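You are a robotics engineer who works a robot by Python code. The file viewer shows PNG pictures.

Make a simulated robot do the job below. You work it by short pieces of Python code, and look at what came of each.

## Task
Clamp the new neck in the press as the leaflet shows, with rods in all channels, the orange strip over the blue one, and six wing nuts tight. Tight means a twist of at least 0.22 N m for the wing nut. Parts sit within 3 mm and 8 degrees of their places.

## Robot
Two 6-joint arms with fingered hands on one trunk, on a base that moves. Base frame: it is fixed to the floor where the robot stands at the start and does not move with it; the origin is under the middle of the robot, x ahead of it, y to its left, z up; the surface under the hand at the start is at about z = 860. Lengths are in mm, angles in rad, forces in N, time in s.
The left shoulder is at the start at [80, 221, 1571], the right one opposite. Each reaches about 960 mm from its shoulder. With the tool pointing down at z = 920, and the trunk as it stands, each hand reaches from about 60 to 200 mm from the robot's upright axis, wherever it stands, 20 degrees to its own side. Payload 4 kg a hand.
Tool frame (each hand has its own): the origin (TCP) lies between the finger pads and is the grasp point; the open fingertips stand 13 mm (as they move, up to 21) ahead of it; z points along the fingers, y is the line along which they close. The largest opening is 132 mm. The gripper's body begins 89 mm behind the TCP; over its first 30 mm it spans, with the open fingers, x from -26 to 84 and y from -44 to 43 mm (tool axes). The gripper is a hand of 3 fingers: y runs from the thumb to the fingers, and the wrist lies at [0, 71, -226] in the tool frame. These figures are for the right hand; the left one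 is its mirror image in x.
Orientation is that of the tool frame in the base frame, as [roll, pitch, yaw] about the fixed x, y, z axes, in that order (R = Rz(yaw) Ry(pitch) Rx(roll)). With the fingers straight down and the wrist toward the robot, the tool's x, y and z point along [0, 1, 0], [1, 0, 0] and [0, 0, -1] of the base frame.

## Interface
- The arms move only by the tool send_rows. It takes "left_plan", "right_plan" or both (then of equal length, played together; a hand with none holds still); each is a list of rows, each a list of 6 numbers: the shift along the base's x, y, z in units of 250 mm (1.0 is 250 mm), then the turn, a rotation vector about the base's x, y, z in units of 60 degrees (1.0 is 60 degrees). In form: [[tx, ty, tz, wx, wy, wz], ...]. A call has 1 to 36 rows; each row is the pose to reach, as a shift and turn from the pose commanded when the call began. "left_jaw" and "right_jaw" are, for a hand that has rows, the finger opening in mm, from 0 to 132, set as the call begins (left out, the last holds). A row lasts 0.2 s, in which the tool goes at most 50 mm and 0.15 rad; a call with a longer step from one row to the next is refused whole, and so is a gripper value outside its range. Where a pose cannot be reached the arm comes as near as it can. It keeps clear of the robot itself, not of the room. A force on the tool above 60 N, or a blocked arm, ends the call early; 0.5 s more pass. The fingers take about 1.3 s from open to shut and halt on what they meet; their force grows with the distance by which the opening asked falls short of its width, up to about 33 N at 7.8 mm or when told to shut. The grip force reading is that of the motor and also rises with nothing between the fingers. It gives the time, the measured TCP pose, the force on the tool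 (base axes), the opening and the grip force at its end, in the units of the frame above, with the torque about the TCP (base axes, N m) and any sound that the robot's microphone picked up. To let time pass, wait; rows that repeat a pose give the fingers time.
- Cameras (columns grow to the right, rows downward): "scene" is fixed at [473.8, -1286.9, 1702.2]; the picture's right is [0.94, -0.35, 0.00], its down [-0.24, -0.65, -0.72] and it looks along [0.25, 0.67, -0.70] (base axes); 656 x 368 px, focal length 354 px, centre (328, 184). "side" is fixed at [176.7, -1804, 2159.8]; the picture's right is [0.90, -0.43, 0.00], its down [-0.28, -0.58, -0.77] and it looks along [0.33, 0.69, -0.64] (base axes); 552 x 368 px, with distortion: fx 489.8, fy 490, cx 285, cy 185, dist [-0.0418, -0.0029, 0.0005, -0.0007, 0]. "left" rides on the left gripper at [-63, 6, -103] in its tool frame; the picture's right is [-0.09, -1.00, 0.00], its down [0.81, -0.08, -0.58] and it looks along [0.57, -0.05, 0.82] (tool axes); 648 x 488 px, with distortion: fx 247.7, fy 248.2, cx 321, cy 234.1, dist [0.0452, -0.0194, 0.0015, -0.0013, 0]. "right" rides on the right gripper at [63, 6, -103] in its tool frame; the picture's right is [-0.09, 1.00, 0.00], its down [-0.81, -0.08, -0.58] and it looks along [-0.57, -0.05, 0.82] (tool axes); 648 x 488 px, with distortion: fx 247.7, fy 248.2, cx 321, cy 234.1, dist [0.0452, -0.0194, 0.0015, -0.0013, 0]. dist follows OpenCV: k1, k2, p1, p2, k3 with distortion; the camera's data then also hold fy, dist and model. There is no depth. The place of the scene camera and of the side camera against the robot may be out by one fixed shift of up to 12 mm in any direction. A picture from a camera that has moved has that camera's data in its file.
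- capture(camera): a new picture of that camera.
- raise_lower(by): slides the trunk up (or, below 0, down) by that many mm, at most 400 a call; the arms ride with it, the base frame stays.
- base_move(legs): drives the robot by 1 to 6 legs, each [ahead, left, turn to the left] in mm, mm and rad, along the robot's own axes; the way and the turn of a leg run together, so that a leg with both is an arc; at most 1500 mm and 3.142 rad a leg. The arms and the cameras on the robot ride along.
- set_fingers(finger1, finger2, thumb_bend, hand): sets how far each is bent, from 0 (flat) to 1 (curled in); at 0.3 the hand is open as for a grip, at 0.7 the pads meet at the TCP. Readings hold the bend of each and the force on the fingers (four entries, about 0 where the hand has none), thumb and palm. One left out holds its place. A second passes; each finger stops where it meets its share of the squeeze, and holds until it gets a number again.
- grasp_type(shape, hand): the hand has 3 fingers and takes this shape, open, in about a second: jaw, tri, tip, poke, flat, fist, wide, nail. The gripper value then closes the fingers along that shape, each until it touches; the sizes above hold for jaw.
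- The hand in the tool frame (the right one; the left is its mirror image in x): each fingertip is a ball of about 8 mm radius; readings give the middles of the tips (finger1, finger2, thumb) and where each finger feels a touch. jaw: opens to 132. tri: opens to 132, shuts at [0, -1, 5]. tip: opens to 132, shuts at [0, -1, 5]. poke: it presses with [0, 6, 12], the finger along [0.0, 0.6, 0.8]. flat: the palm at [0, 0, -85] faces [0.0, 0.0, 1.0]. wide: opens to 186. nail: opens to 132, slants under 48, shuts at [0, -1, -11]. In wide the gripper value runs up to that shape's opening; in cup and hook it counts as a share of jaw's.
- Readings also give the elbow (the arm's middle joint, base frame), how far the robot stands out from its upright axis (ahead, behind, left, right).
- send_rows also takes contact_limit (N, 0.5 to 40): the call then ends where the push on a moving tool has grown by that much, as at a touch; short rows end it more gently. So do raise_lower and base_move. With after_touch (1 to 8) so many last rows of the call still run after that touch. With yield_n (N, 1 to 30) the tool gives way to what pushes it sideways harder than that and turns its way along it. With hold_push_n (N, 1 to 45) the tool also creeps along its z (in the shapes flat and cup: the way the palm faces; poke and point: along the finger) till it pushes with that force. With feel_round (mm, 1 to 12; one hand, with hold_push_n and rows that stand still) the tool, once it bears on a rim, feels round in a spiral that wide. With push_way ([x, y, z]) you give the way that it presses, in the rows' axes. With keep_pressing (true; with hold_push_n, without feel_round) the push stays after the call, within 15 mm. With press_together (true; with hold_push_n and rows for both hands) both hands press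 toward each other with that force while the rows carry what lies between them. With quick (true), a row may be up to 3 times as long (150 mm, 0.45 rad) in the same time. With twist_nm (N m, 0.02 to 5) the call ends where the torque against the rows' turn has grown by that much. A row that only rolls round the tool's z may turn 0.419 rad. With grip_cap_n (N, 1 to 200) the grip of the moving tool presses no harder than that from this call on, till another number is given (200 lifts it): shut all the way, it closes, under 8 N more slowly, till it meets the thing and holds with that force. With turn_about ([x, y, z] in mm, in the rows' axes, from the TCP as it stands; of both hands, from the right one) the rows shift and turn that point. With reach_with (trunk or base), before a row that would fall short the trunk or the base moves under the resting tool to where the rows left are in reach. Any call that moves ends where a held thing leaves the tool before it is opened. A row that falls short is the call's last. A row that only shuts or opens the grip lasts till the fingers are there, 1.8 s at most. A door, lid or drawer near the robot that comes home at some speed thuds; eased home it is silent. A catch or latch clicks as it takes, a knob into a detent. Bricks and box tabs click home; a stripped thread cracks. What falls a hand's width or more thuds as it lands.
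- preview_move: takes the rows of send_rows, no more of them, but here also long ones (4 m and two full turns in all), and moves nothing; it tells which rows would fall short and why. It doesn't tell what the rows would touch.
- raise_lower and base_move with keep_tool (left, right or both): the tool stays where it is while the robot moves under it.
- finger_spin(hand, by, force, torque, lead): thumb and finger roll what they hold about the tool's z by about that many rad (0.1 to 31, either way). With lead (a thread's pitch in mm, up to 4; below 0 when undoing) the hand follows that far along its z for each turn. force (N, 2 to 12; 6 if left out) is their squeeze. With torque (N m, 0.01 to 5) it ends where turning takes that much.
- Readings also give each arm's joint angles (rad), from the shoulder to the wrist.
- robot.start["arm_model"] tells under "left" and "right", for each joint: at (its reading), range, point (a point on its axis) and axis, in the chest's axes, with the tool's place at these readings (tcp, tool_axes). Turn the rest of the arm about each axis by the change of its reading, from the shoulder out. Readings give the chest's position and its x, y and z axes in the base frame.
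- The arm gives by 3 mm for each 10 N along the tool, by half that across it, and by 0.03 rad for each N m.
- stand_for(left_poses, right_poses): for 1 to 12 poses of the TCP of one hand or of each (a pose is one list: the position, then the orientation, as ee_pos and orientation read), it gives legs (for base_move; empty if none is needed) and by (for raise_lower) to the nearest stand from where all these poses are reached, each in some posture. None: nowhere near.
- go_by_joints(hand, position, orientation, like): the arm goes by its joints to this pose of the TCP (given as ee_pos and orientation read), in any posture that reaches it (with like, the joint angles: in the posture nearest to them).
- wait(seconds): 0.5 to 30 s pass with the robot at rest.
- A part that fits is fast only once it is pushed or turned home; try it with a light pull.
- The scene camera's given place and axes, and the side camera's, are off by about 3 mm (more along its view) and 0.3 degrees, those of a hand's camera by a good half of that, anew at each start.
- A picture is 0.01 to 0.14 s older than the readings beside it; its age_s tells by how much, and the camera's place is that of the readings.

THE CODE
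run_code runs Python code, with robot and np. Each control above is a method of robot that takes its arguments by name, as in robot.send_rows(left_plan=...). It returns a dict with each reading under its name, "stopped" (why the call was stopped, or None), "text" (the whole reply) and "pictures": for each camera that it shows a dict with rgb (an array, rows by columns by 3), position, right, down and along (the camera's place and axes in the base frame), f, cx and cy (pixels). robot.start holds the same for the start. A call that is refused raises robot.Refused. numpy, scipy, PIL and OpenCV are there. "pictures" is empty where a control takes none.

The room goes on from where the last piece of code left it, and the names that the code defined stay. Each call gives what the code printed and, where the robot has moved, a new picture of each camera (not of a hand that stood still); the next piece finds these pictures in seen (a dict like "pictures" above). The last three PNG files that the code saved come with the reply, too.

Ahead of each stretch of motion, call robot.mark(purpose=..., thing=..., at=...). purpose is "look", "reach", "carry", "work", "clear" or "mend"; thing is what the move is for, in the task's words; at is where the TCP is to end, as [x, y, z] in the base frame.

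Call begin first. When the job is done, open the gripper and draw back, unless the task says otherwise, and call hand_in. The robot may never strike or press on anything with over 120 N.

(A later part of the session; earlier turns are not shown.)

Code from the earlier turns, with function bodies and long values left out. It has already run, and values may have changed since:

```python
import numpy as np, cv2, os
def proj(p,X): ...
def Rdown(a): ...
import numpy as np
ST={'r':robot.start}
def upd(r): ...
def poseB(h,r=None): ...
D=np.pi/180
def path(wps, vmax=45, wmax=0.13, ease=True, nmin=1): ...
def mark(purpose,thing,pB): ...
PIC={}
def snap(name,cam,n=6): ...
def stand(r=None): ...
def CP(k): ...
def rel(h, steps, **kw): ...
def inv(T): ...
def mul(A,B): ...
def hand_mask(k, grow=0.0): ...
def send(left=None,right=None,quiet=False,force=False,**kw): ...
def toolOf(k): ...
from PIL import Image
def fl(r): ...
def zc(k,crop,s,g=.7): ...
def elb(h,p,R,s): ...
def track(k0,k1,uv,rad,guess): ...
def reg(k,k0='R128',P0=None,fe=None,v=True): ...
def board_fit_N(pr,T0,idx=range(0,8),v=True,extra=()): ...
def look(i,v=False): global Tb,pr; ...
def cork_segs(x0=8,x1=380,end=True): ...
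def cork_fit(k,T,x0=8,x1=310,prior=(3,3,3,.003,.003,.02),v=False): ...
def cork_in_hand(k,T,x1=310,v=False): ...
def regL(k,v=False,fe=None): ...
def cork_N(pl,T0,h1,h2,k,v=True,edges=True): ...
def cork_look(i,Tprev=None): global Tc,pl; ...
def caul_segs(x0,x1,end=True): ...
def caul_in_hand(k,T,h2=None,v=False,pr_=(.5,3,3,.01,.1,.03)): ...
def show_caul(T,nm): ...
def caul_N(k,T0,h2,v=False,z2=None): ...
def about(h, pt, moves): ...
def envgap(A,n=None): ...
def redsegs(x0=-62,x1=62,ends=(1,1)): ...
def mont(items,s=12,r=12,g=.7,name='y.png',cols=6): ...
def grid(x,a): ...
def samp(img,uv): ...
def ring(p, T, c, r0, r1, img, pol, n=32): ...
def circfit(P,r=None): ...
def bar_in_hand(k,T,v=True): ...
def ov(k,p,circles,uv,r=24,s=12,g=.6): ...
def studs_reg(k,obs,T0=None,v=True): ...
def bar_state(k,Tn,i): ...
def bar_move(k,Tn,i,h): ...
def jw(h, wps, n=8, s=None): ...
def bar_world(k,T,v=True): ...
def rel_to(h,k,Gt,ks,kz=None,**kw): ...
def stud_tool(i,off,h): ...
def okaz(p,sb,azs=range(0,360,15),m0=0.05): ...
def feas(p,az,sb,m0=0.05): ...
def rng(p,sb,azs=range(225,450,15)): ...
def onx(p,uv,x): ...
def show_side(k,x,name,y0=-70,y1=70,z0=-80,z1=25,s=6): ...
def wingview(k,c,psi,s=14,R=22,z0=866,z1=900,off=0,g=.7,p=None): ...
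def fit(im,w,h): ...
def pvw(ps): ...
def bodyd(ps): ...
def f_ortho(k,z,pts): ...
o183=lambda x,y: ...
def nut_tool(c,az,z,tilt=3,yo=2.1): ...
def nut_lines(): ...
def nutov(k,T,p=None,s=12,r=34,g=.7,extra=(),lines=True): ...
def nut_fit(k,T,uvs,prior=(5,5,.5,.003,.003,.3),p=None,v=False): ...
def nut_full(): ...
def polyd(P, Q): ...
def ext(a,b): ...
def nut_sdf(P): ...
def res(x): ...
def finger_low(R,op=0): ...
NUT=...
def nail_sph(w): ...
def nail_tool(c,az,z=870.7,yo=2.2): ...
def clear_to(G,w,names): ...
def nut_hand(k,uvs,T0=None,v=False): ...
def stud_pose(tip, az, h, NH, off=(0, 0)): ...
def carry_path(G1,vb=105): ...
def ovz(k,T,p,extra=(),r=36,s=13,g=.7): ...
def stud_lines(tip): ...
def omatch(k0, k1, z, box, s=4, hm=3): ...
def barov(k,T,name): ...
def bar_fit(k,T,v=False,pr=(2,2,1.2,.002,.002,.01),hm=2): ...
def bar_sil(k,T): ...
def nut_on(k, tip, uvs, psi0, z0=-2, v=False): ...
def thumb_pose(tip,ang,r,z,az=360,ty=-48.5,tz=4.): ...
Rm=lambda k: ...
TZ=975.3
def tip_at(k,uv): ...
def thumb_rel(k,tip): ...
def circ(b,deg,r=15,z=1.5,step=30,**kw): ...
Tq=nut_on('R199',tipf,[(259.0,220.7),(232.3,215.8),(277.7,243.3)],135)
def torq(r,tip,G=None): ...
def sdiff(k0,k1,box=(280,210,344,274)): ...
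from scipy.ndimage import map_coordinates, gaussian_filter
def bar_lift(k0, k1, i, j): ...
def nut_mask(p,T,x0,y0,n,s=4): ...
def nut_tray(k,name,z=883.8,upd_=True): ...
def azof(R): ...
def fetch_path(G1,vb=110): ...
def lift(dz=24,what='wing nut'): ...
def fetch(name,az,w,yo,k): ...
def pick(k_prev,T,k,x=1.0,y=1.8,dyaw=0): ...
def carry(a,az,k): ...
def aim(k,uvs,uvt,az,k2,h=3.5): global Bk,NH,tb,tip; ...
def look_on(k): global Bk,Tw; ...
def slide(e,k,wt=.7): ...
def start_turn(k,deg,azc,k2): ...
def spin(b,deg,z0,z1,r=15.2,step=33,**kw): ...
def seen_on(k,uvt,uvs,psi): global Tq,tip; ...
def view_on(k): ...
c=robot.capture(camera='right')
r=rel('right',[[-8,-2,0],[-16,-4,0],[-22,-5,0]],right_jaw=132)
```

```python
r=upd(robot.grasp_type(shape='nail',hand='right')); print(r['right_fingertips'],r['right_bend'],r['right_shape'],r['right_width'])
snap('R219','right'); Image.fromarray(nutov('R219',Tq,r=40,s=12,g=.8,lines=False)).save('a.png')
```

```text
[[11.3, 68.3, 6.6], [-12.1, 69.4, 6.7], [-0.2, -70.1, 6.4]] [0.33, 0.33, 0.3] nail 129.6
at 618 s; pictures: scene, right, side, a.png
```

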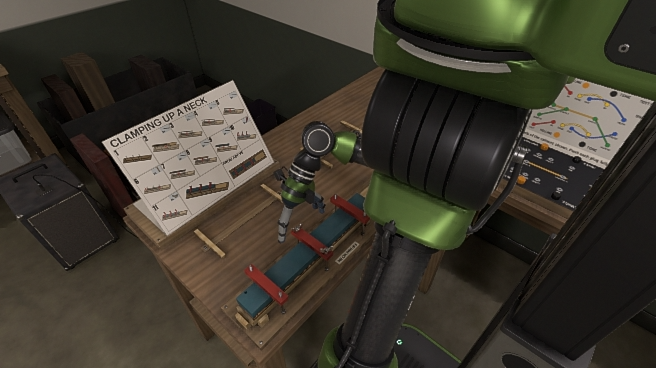

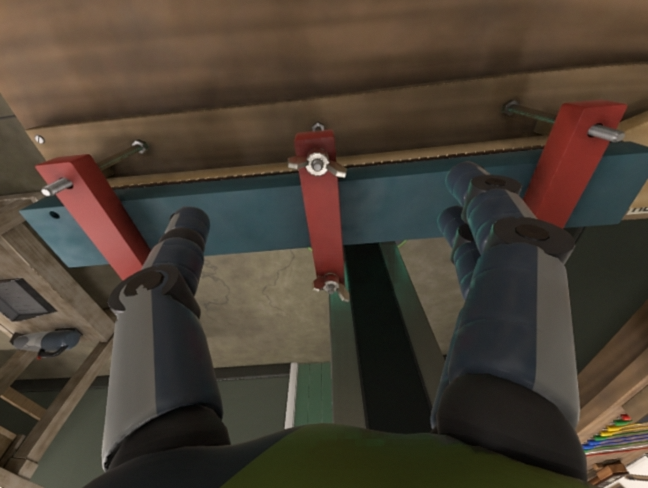

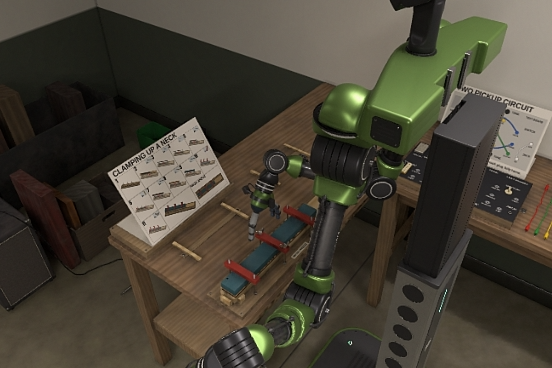

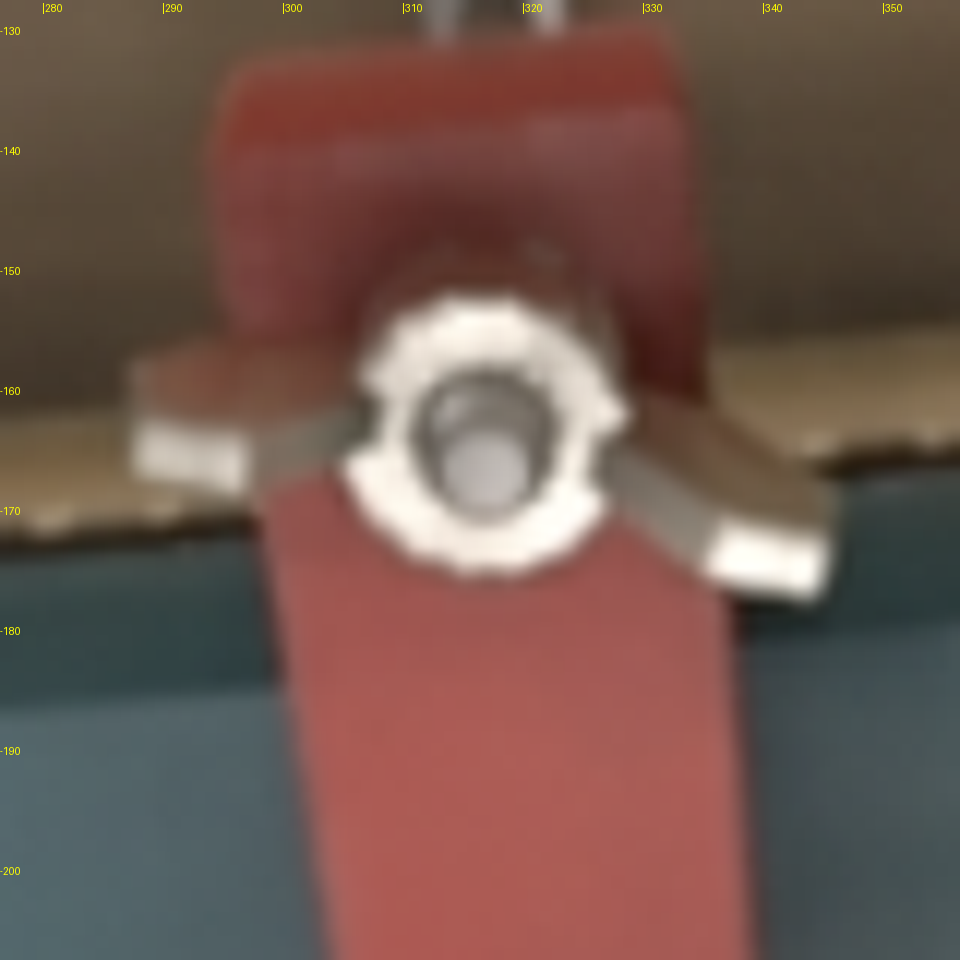

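```python
tip=tip_at('R219',(316.8,166.7)); print(tip)
Tq=nut_on('R219',tip,[(316.6,163.8),(292.3,165.7),(340.3,174.5)],166)
TH=np.array([0,-48.8,4.2])
def spin(b,deg,z0,z1,r=14.4,step=30,off=2.0,az=360,**kw):
    ey=np.array([np.cos(az*D),np.sin(az*D),0]); c=b-off*ey; a0=np.degrees(np.arctan2(c[1],c[0])); n=int(np.ceil(abs(deg)/step-1e-6)); steps=[]
    for i in range(1,n+1):
        a=(a0-deg*i/n)*D; steps.append(np.array([r*np.cos(a),r*np.sin(a),z0+(z1-z0)*i/n])+off*ey-b)
    mark('work','wing nut',poseB('right')[0]+steps[-1])
    r_=rel('right',steps,**kw); print('  from %.0f'%a0,n,'rows',r_['right_finger forces'],r_['right_fingertips'][2],r_.get('right_touch'),[l for l in r_['text'].split('\n') if 'sound' in l or 'heard' in l]); return r_
G1=thumb_pose(tip,256,17.5,TZ-.5); p0,R0=poseB('right'); print(G1[0])
mark('work','wing nut',G1[0])
ps=[(p0+np.r_[(G1[0]-p0)[:2]*a,(G1[0]-p0)[2]*b],G1[1]) for a,b in [(.3,0),(.65,.05),(.9,.25),(1,.55),(1,.85),(1,1)]]
r=send(right=ps,right_jaw=80); print(r['stopped'],r['right_fingertips'],r['right_finger forces'])
view_on('R220'); b=thumb_rel('R220',tip)
```

```text
[281.2  142.67 975.3 ]
R219 boss top - tip -3.60  gap over bar 2.40  psi 163.9  off [-0.07  0.1 ] res [ 0.4  1.8  0.2 -0.7 -0.3 -0.8 -0.3  0.4]
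[325.46 125.69 978.8 ]
right p [323.91 125.53 978.6 ] yaw -0.19 z [    5.     3. -1000.] F [-0.48  0.59 -0.2 ] T [ 0.01 -0.04  0.01] w 80.1 gf 0.0
stand [ 380.66 -299.82   89.75 1523.6 ] t 620.1
None [[12.0, 48.3, 5.0], [-12.4, 47.5, 4.5], [0.3, -49.1, 3.1]] [0.1, 0.0, 0.0, 0.0, 0.0, 0.0]
thumb rel tip [ -5.7 -19.   -0.3] r 19.9 ang -107
at 620 s; pictures: scene, right, side, a.png
```

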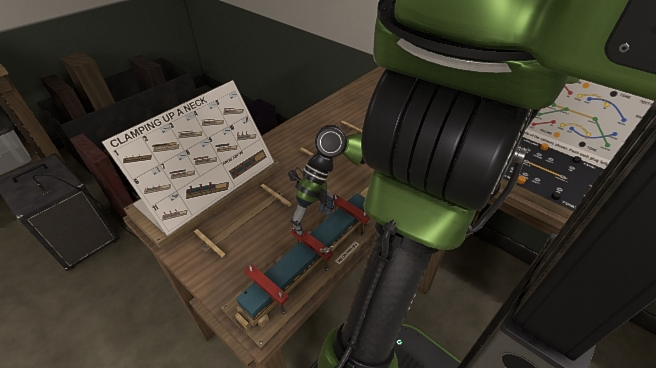

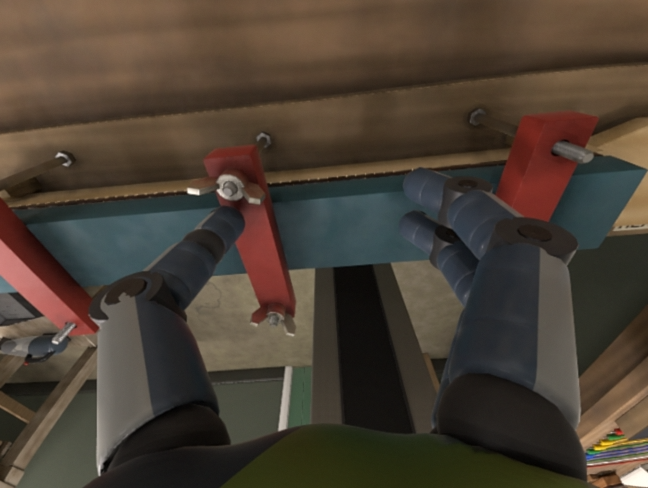

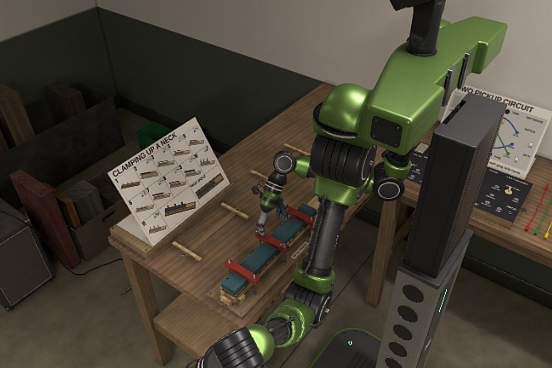

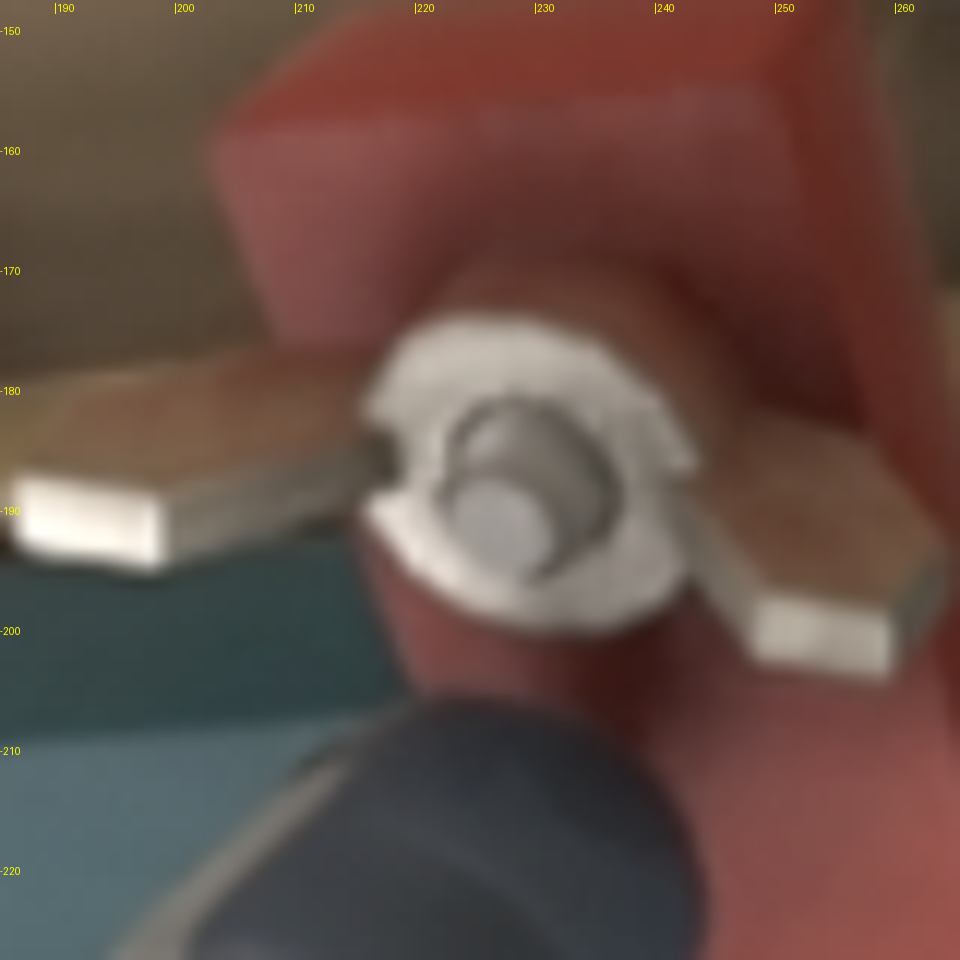

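```python
b=seen_on('R220',(227.3,191.2),[(229.7,186.9),(192.8,190.7),(254,200.3)],164)
r=spin(b,720+30,-.5,-1.8,contact_limit=16)
view_on('R221'); snap('S221','scene',12); print(bar_lift('S214','S221',1,1))
```

```text
tip [281.17 141.58 975.3 ]
R220 boss top - tip -3.83  gap over bar 2.17  psi 164.2  off [0.08 0.26] res [-0.   1.2  1.1 -0.4 -1.2 -0.3  0.3  1. ]
thumb rel tip [ -5.6 -17.9  -0.3] r 18.8 ang -107
STOPPED: stopped in row 25 (right hand): the force on the tool changed by as much as was asked; the commanded pose now lies on the row's line, as far along as the tool got
right p [336.32 131.15 978.3 ] yaw -0.70 z [    3.     1. -1000.] F [18.09 -2.86  4.2 ] T [-0.01  0.03  0.  ] w 75.5 gf 0.1
stand [ 383.38 -300.03   89.75 1524.6 ] t 628.4
  from -113 25 rows [0.0, 0.0, 0.0, 0.1, 17.0, 0.0] [-0.4, -42.9, 4.6] [None, None, [4.5, -48.8, 9.9]] []
(np.float64(-0.4), np.float64(12.25), array([301., 231.]), array([-0.02, -0.23]))
at 628 s; pictures: scene, right, side, a.png
```

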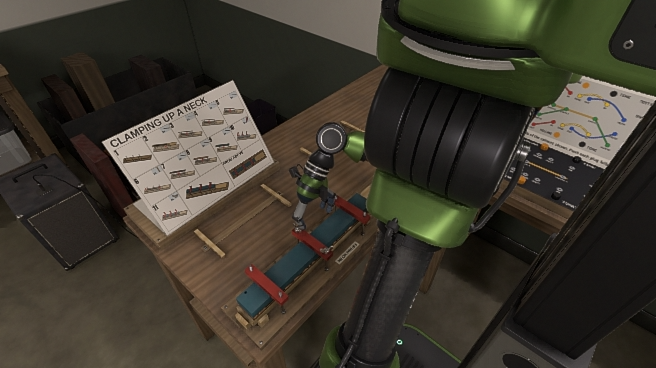

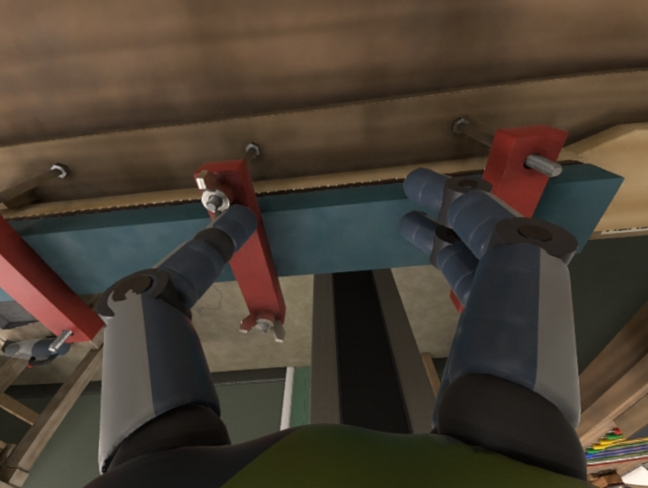

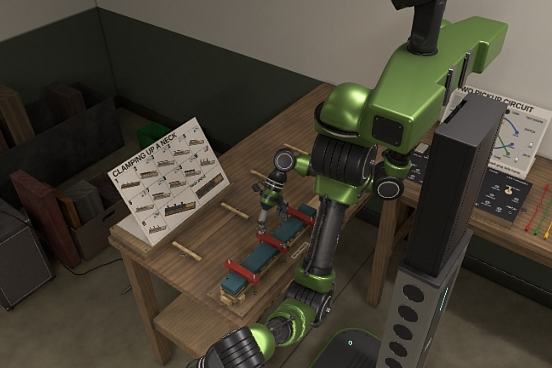

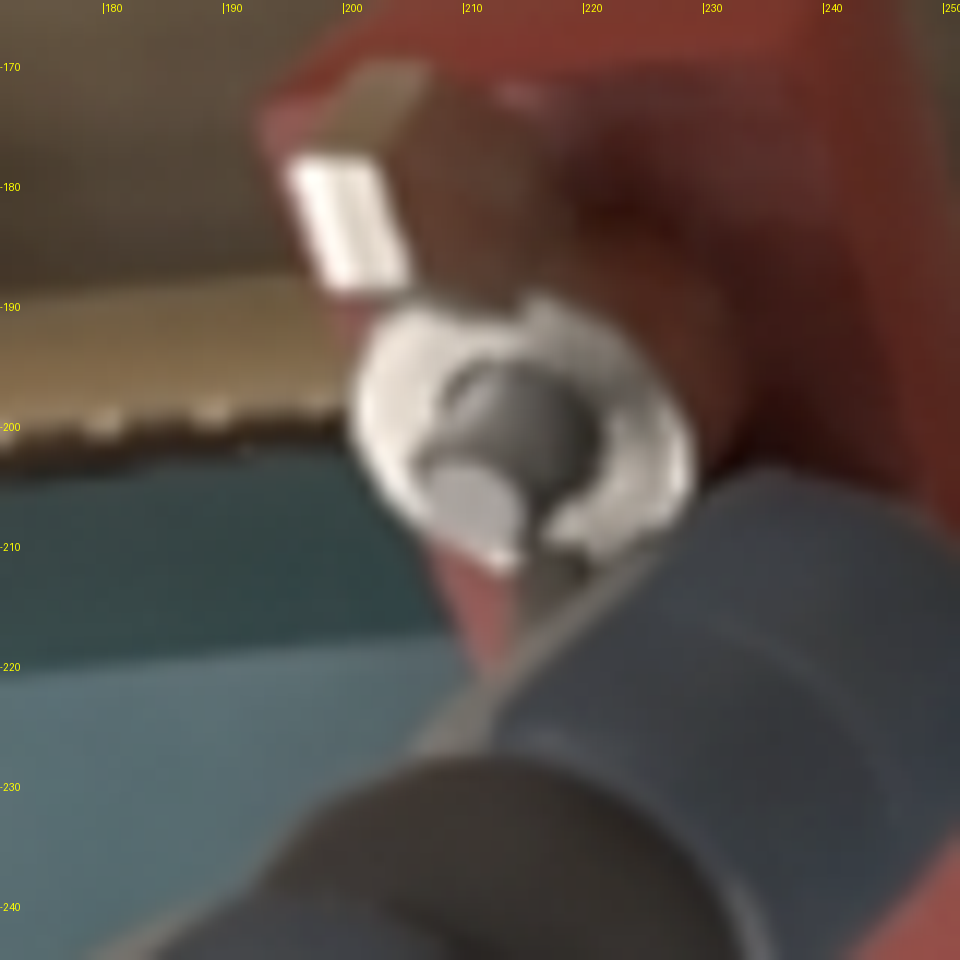

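```python
b=seen_on('R221',(210.8,206.5),[(215,200.5),(200.5,183),None],85)
torq(ST['r'],tip,toolOf('R221')); print(ST['r']['right_torque'])
Image.fromarray(nutov('R221',Tq,r=40,s=12,g=.8,extra=stud_lines(tip)[:1])).save('a.png')
Image.fromarray(sdiff('S208','S221')).save('b.png')
```

```text
tip [280.56 142.08 975.3 ]
R221 boss top - tip -6.28  gap over bar -0.28  psi 84.6  off [-0.05  0.09] res [ 0.2 -0.3  0.   0.4 -0.2  0.4]
thumb rel tip [  4.8 -10.8  -0.3] r 11.8 ang -66
F [ 0.1  0.1 -0. ]  axis torque (F/T) 0.007  by touch 0.001 at [ 4.9 -6.3 -6. ]
[-0.02, 0.02, 0.0]
at 628 s; pictures: a.png, b.png
```

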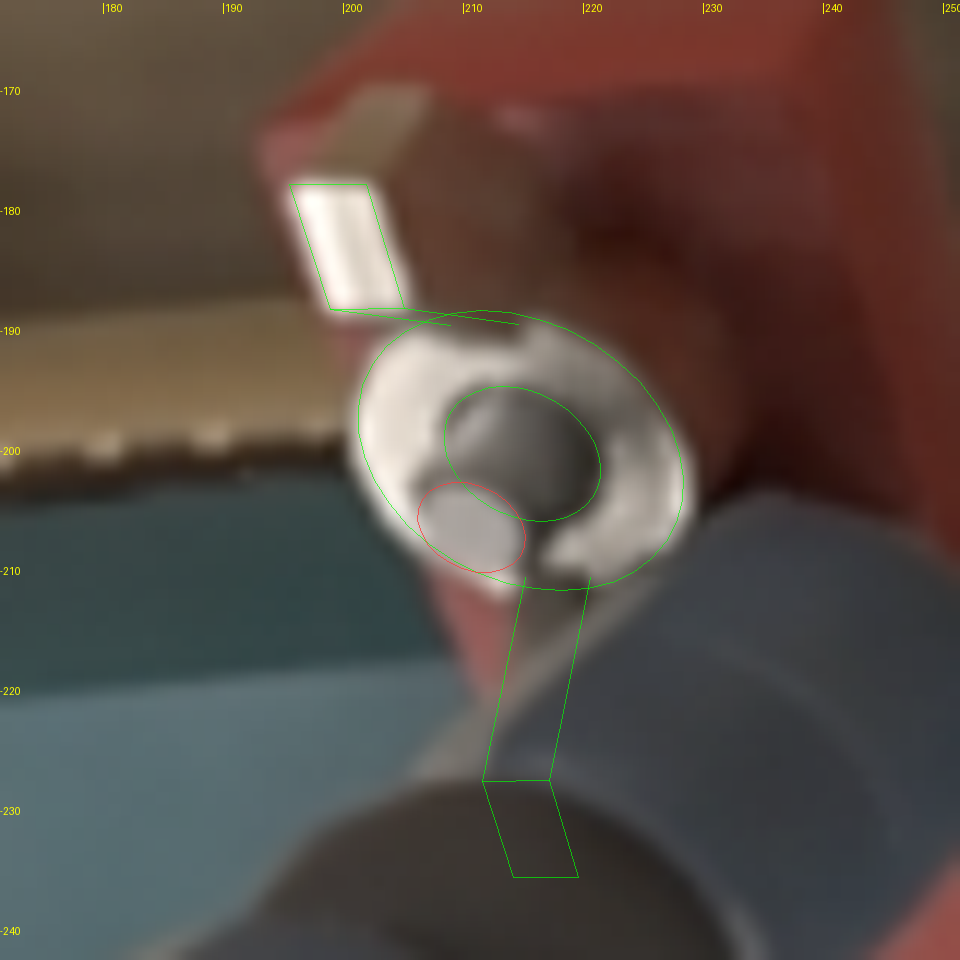

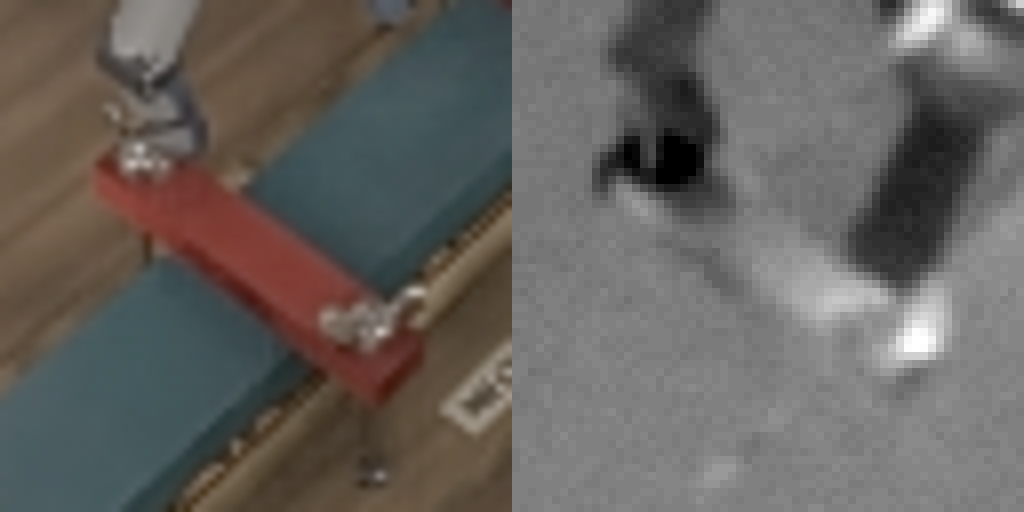

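```python
NUT['B']=(842.6,86.0,.1); NUT['A']=(833.6,116.2,.8)
T=nut_tray('R209','E',upd_=False); T=nut_tray('R210','E',upd_=False); T=nut_tray('R210','B',upd_=False);T=nut_tray('R210','A',upd_=False)
sb=stand()
for az in (234,236,238,240,243):
    e,m,sl,q=elb('right',nail_tool(NUT['B'],az)[0],Rdown(az*D),sb); o=[]
    for w,yo,xo in ((22,-1,0),(24,-2,0),(24,-2,1.5),(26,-3,2)):
        G=nail_tool(NUT['B'],az,z=872,yo=yo); o.append(clear_to((G[0]+G[1]@[xo,0,0],G[1]),w,'BA'))
    print(az,round(m,3),round(q[6],2),int(np.hypot(e[0],e[1]+170)),o)
```

```text
R209 E [785.3  103.83 100.31] corr 0.87
R210 E [785.85 103.47 100.88] corr 0.81
R210 B [843.39  86.     0.09] corr 0.92
R210 A [834.48 115.92   0.76] corr 0.88
234 -0.085 3.09 312 [{'B': 0.9, 'A': 3.2}, {'B': 2.9, 'A': 3.2}, {'B': 3.0, 'A': 4.7}, {'B': 3.8, 'A': 5.2}]
236 -0.028 3.03 312 [{'B': 1.3, 'A': 2.2}, {'B': 3.3, 'A': 2.2}, {'B': 3.5, 'A': 3.7}, {'B': 3.8, 'A': 4.2}]
238 0.029 2.97 313 [{'B': 1.8, 'A': 1.2}, {'B': 3.7, 'A': 1.2}, {'B': 3.8, 'A': 2.7}, {'B': 3.8, 'A': 3.2}]
240 0.085 2.92 313 [{'B': 2.3, 'A': 0.3}, {'B': 3.7, 'A': 0.3}, {'B': 3.8, 'A': 1.7}, {'B': 3.8, 'A': 2.2}]
243 0.168 2.83 314 [{'B': 3.1, 'A': -1.2}, {'B': 3.7, 'A': -1.2}, {'B': 3.8, 'A': 0.3}, {'B': 3.8, 'A': 0.8}]
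at 628 s; pictures: none, as the robot has not moved
```

```python
def leave(d,dz=26):
    p0,R0=poseB('right'); d=np.array([d[0],d[1],0.]); mark('clear','wing nut',p0+d+[0,0,dz])
    return rel('right',[d*.6,d+[0,0,3],d+[0,0,dz*.6],d+[0,0,dz]])
def fetch(name,az,w,yo,k,xo=0):
    G1=nail_tool(NUT[name],az,z=888,yo=yo); G1=(G1[0]+G1[1]@[xo,0,0],G1[1]); ps=fetch_path(G1); t=pvw(ps); print(len(ps),min(bodyd(ps)),t)
    assert 'every row' in t
    mark('reach','wing nut',G1[0]); r=send(right=ps,right_jaw=w); print(r['stopped'],r['right_fingertips'])
    snap(k,'right'); T=nut_tray(k,name); G=toolOf(k); print('nut in tool',mul(inv(G),T)[0])
    Image.fromarray(nutov(k,T,r=44,s=7)).save('a.png'); return T
r=leave((10,-2)); print(r['stopped'])
TB=fetch('B',240.5,23,-1.5,'R222',xo=1)
```

```text
right p [ 339.77  129.98 1004.1 ] yaw -0.53 z [    4.     2. -1000.] F [-0.26  0.14 -0.3 ] T [-0.   -0.01 -0.01] w 80.0 gf 0.1
stand [ 382.33 -297.76   89.75 1523.7 ] t 630.6
None
19 272 every row is in reach
right p [843.02  84.82 889.  ] yaw -119.36 z [    6.    -2. -1000.] F [-0.44  0.24  0.  ] T [ 0.01 -0.    0.01] w 22.3 gf 0.0
stand [ 382.34 -298.79   89.75 1523.8 ] t 635.6
None [[12.2, 19.1, -11.1], [-12.0, 19.1, -10.8], [0.1, -19.8, -11.8]]
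R222 B [841.52  85.08  -0.27] corr 0.92
nut in tool [-1.32 -0.94  6.33]
at 636 s; pictures: scene, right, side, a.png
```

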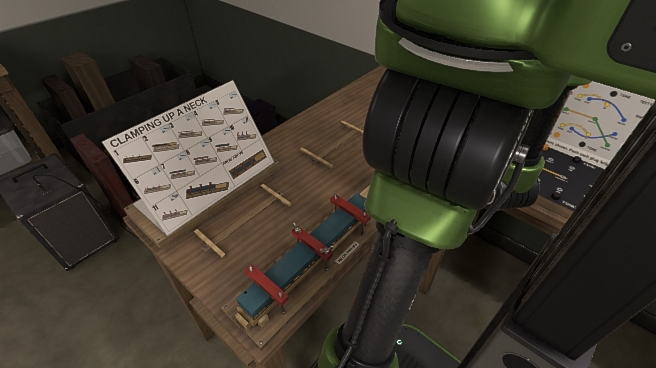

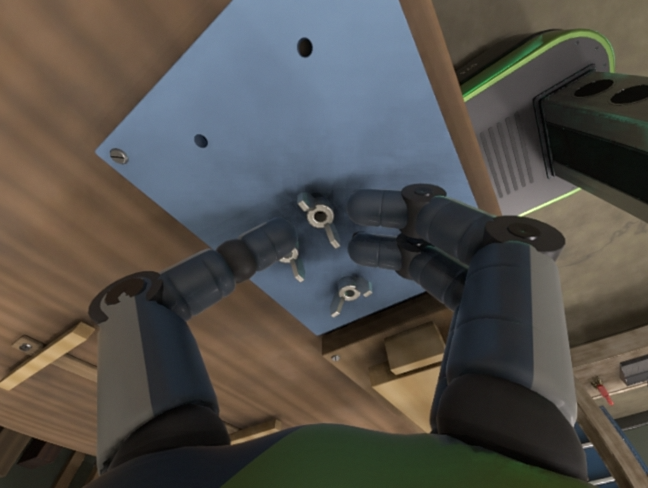

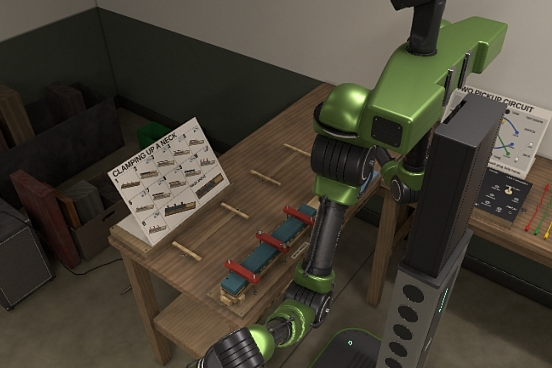

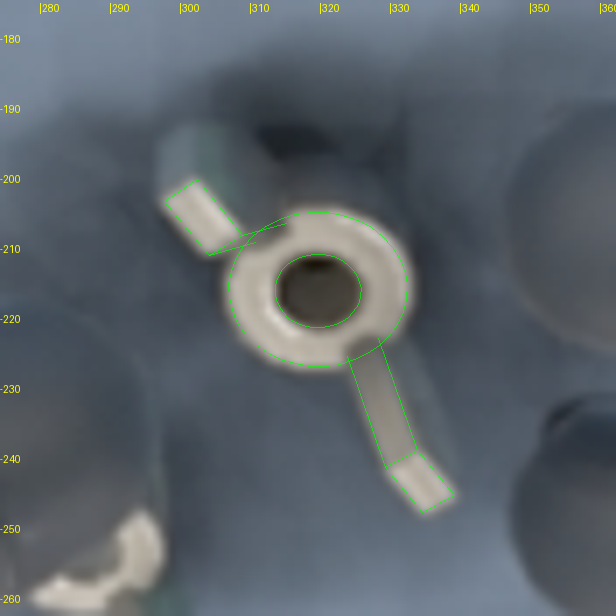

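```python
pick('R222',(TB[0]+[0,0,.6],TB[1]),'R223',x=-1.0,y=-1.0)
T=nut_tray('R223','A',upd_=False)
```

```text
shift [-0.31  0.11] down 17.426725378607397
STOPPED: stopped in row 7 (right hand): the force on the tool changed by as much as was asked; the commanded pose now lies on the row's line, as far along as the tool got
right p [842.72  83.4  871.8 ] yaw -119.25 z [    4.    -1. -1000.] F [-0.97 -0.96  1.7 ] T [0.05 0.01 0.01] w 22.3 gf 0.0
stand [ 382.21 -298.83   89.76 1523.8 ] t 637.5
nut in tool [ -1.86   0.67 -11.48] [0.0, 0.1, 0.0, 0.1, 1.4, 0.0]
right p [842.85  83.22 871.3 ] yaw -119.36 z [    6.    -2. -1000.] F [-1.55  0.49  2.7 ] T [-0.   -0.01  0.  ] w 4.1 gf 6.4
stand [ 382.03 -298.96   89.76 1523.8 ] t 639.7
  tips [[12.6, 7.7, -10.6], [-12.2, 11.5, -10.1], [-0.4, -11.0, -12.2]] ff [1.7, 5.0, 0.1, 0.0, 6.9, 0.0] touch [[10.0, 1.0, -11.5], [-8.4, 7.0, -7.6], [-1.1, -4.8, -11.1]]
R223 A [833.81 116.97   0.77] corr 0.84
at 640 s; pictures: scene, right, side, a.png
```

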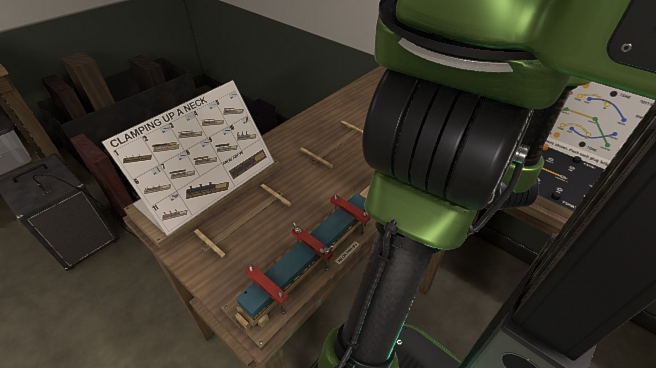

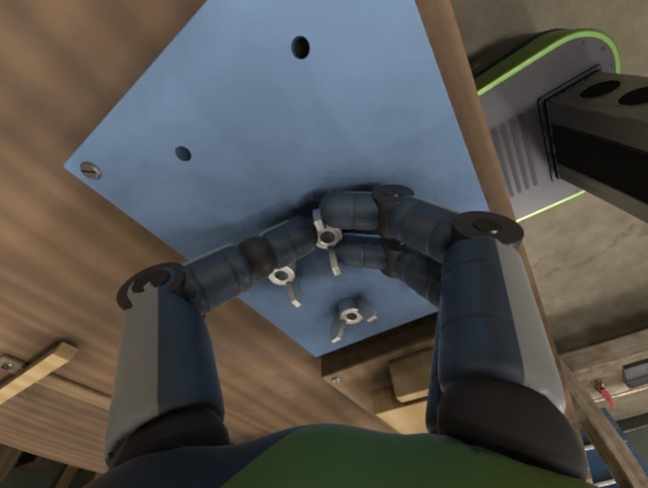

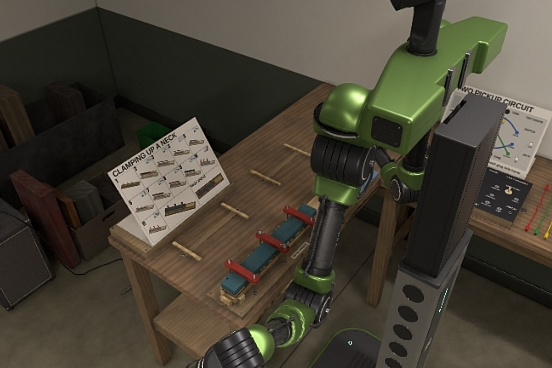

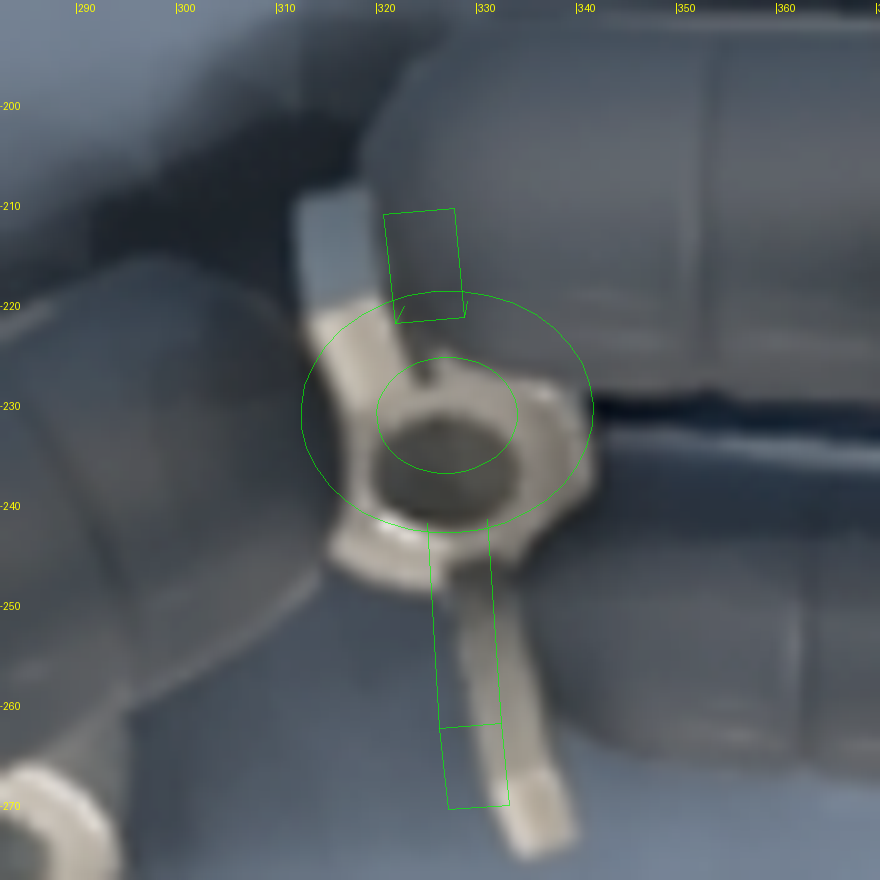

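```python
NHs=nut_hand('R223',[(327,236.6),(318.3,224.7),(336,270.8)])
def carry_path(G1,vb=105):
    p0,R0=poseB('right'); a0,a1=azof(R0),azof(G1[1]); A=lambda k:Rdown((a0+(a1-a0)*k)*D); um=max(660,G1[0][0]+190)
    wps=[(p0+[0,0,26],A(.02)),(np.array([p0[0]-45,(p0[1]+vb)/2,940]),A(.15)),(np.array([um,vb,990.]),A(.5)),(np.array([(um+G1[0][0])/2,(vb+G1[0][1])/2+10,1000.]),A(.78)),G1]
    return [(p0+[0,0,6],R0),(p0+[0,0,16],R0)]+path([(p0+[0,0,16],R0)]+wps,46,.14)
carry((2,0),385,'R224')
```

```text
R223 nut in tool [ -1.82   2.37 -11.89] axis [ 0.01 -0.01  1.  ] ypr [-12.     0.66   0.41]
22 286 every row is in reach
right p [449.29  33.19 984.3 ] yaw 24.68 z [    3.   -10. -1000.] F [-0.01 -0.22  0.  ] T [ 0.03 -0.01 -0.03] w 4.0 gf 7.1
stand [ 381.41 -298.63   89.75 1524.7 ] t 644.6
None [1.6, 5.5, 0.1, 0.0, 6.6, 0.0] [[12.6, 7.7, -10.6], [-12.2, 11.4, -11.3], [-0.4, -11.0, -12.2]]
at 645 s; pictures: scene, right, side, a.png
```

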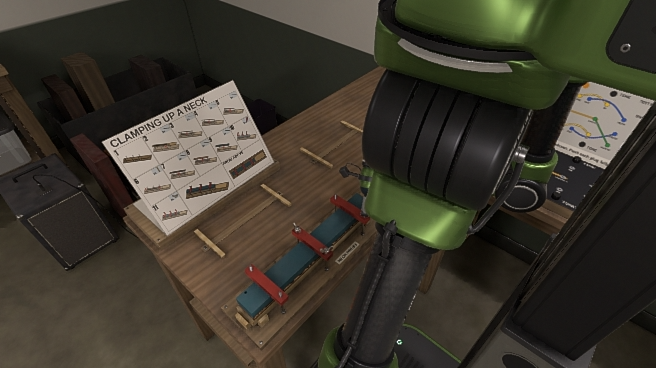

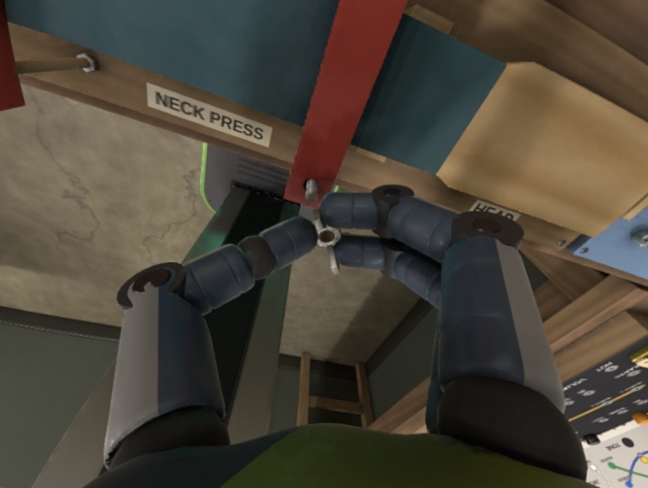

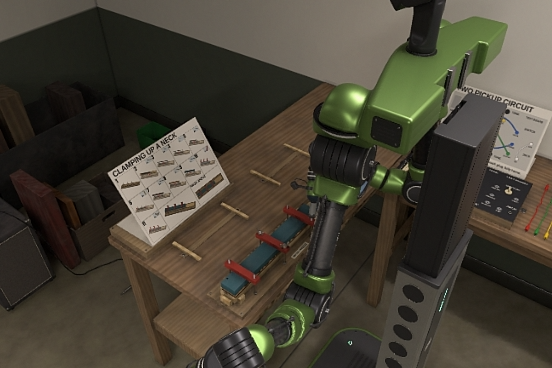

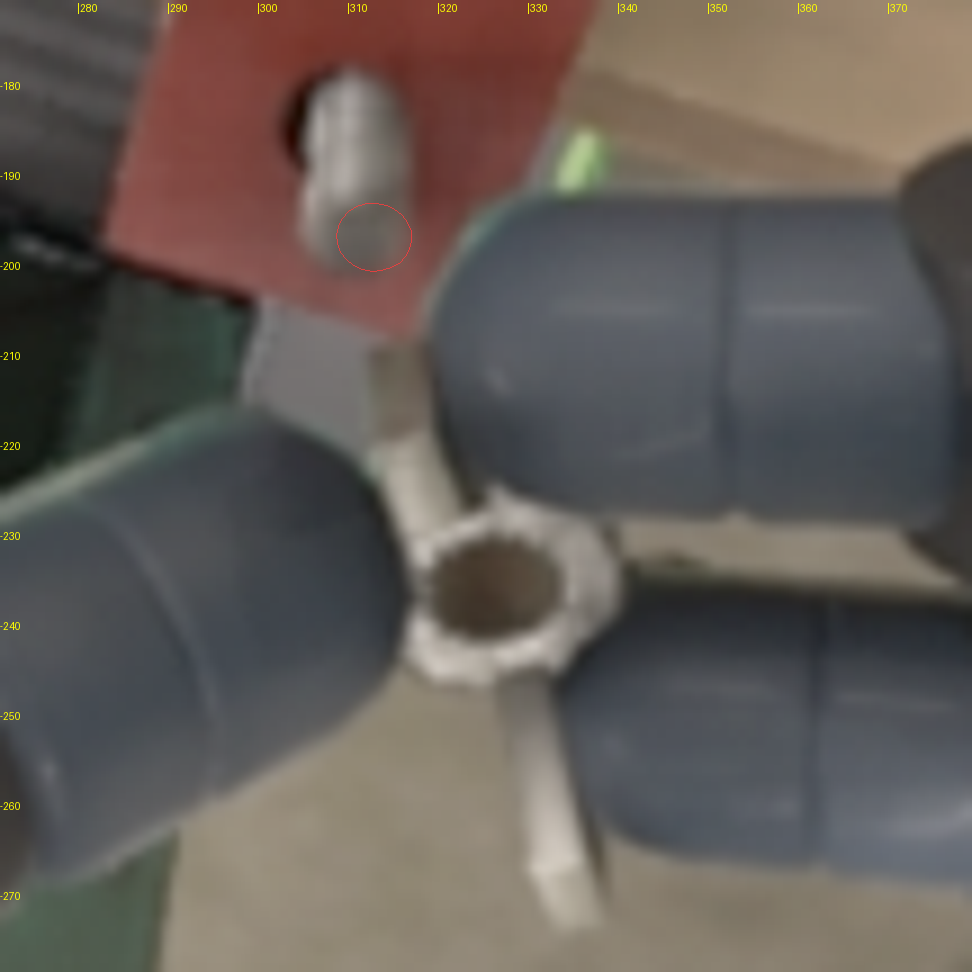

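```python
e=aim('R224',[(326.3,235.8),(317.8,224.2),(334.4,269.9)],(311.3,197.3),385,'R225')
```

```text
R224 nut in tool [ -1.61   2.06 -11.45] axis [0.03 0.01 1.  ] ypr [-10.89   1.48  -0.64]
R224 [439.99  89.25 959.6 ] [89.66  0.02 -0.  ]
tip [441.    38.23 975.45] in bar [-50.95  -1.29  15.98]
move [-10.19   6.85  -5.63] [-1.04 -0.09  0.3 ]
right p [438.62  39.11 979.6 ] yaw 25.42 z [    4.   -25. -1000.] F [ 0.52 -0.51 -0.7 ] T [ 0.01 -0.02  0.03] w 4.0 gf 6.3
stand [ 381.45 -298.54   89.75 1524.7 ] t 645.8
R225 [441.64  89.24 959.38] [89.76  0.03 -0.  ]
base - tip by pose [ 0.74 -1.18  4.93] by bar [-0.97 -1.25  4.98] [1.6, 5.6, 0.0, 0.1, 6.7, 0.0]
at 646 s; pictures: scene, right, side, a.png
```

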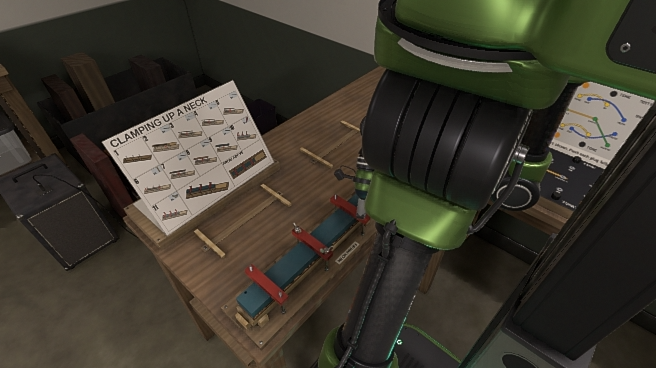

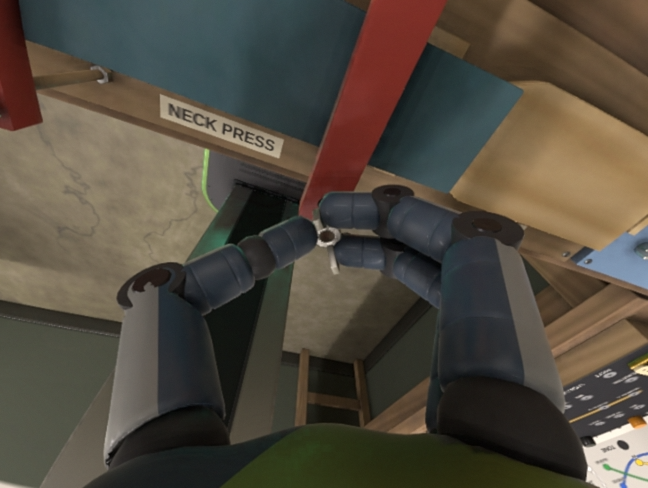

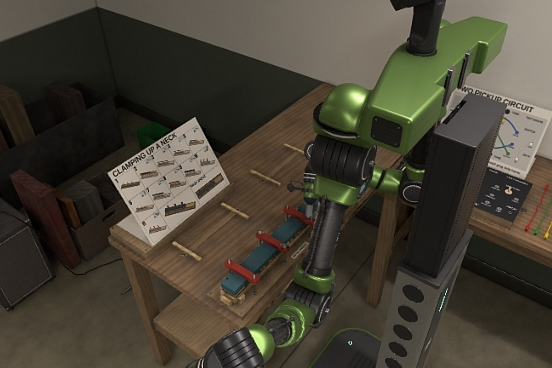

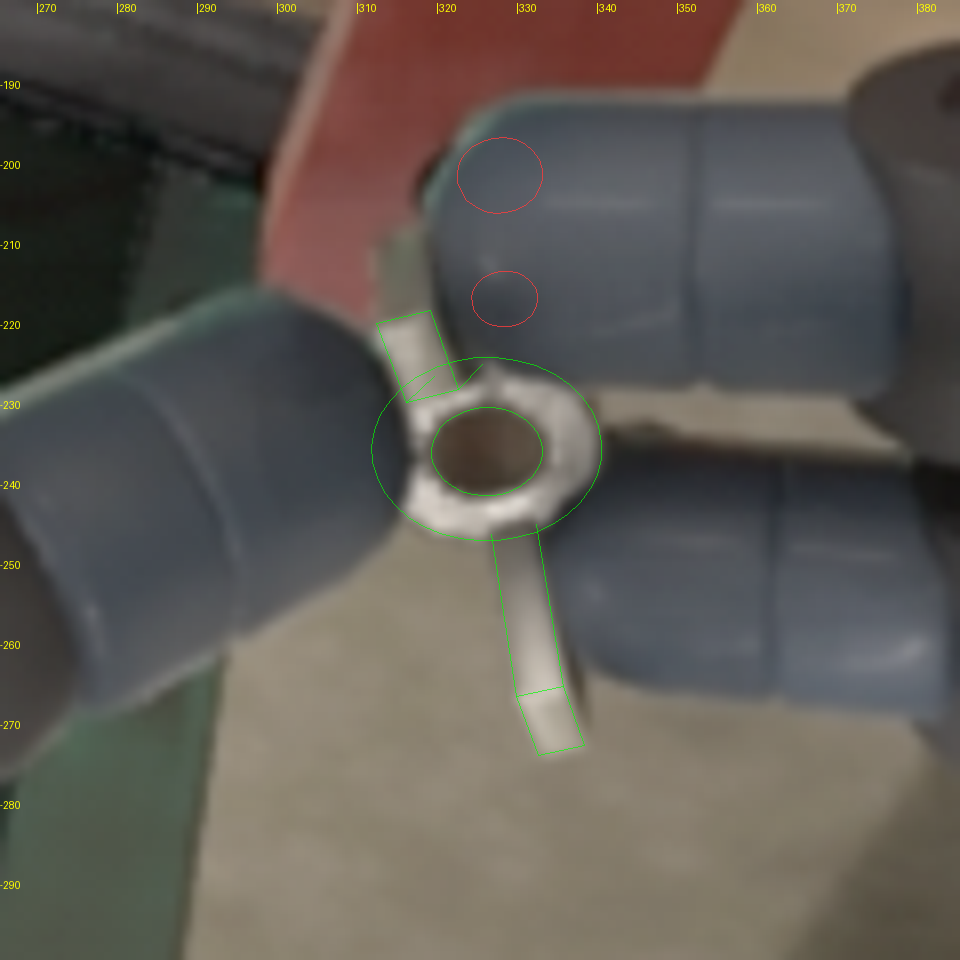

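```python
def caul_edge(k,u,dz=0,v0=58):
    # v of the caul's front (or back) top edge near u, from the teal/non-teal change
    p=CP(k); vs=np.arange(v0-9,v0+9,.1); o=[]
    hm=hand_mask(k,4)
    for uu in np.r_[np.arange(u-60,u-22,2.),np.arange(u+22,u+45,2.)]:
        uv=proj(p,np.c_[0*vs+uu,vs,0*vs+943+dz]).astype(np.float32)
        if (uv<2).any() or (uv[:,0]>645).any() or (uv[:,1]>485).any() or (hm[uv[:,1].astype(int),uv[:,0].astype(int)]>0).any(): continue
        c=cv2.remap(PIC[k]['rgb'].astype(np.float32),uv[None,:,0],uv[None,:,1],cv2.INTER_LINEAR)[0]; f=(c[:,2]-c[:,0]); g=np.abs(np.gradient(gaussian_filter(f,5))); o.append((uu,vs[np.argmax(g)]))
    o=np.array(o); return np.median(o[:,1]),np.std(o[:,1]),len(o)
for k,dz in (('R224',.3),('R225',.1),('R193',-1.7),('R194',.6)): print(k,caul_edge(k,toolOf(k)[0][0],dz))
```

```text
R224 (np.float64(60.90000000000017), np.float64(0.1153507049131791), 22)
R225 (np.float64(60.10000000000016), np.float64(0.06137844099837246), 19)
R193 (np.float64(60.30000000000016), np.float64(0.061378440998372454), 19)
R194 (np.float64(60.10000000000016), np.float64(0.04465937565388785), 19)
at 646 s; pictures: none, as the robot has not moved
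```

```python
m=np.array([-.85,-.3,4.7])
e=slide((m,m),'R226')
```

```text
STOPPED: stopped in row 11 (right hand): the force on the tool changed by as much as was asked; the commanded pose now lies on the row's line, as far along as the tool got
right p [439.3   39.32 961.7 ] yaw 25.42 z [    4.   -25. -1000.] F [-0.34  0.64 -1.4 ] T [ 0.01 -0.    0.  ] w 4.2 gf 6.8
stand [ 381.64 -298.41   89.75 1524.7 ] t 648.5
R226 [441.11  89.83 960.26] [89.79  0.04  0.  ]
base - tip by pose [  0.68  -0.72 -10.9 ] by bar [ -0.53  -1.39 -11.72] [1.4, 6.5, 0.0, 0.0, 5.7, 0.0]
at 649 s; pictures: scene, right, side, a.png
```

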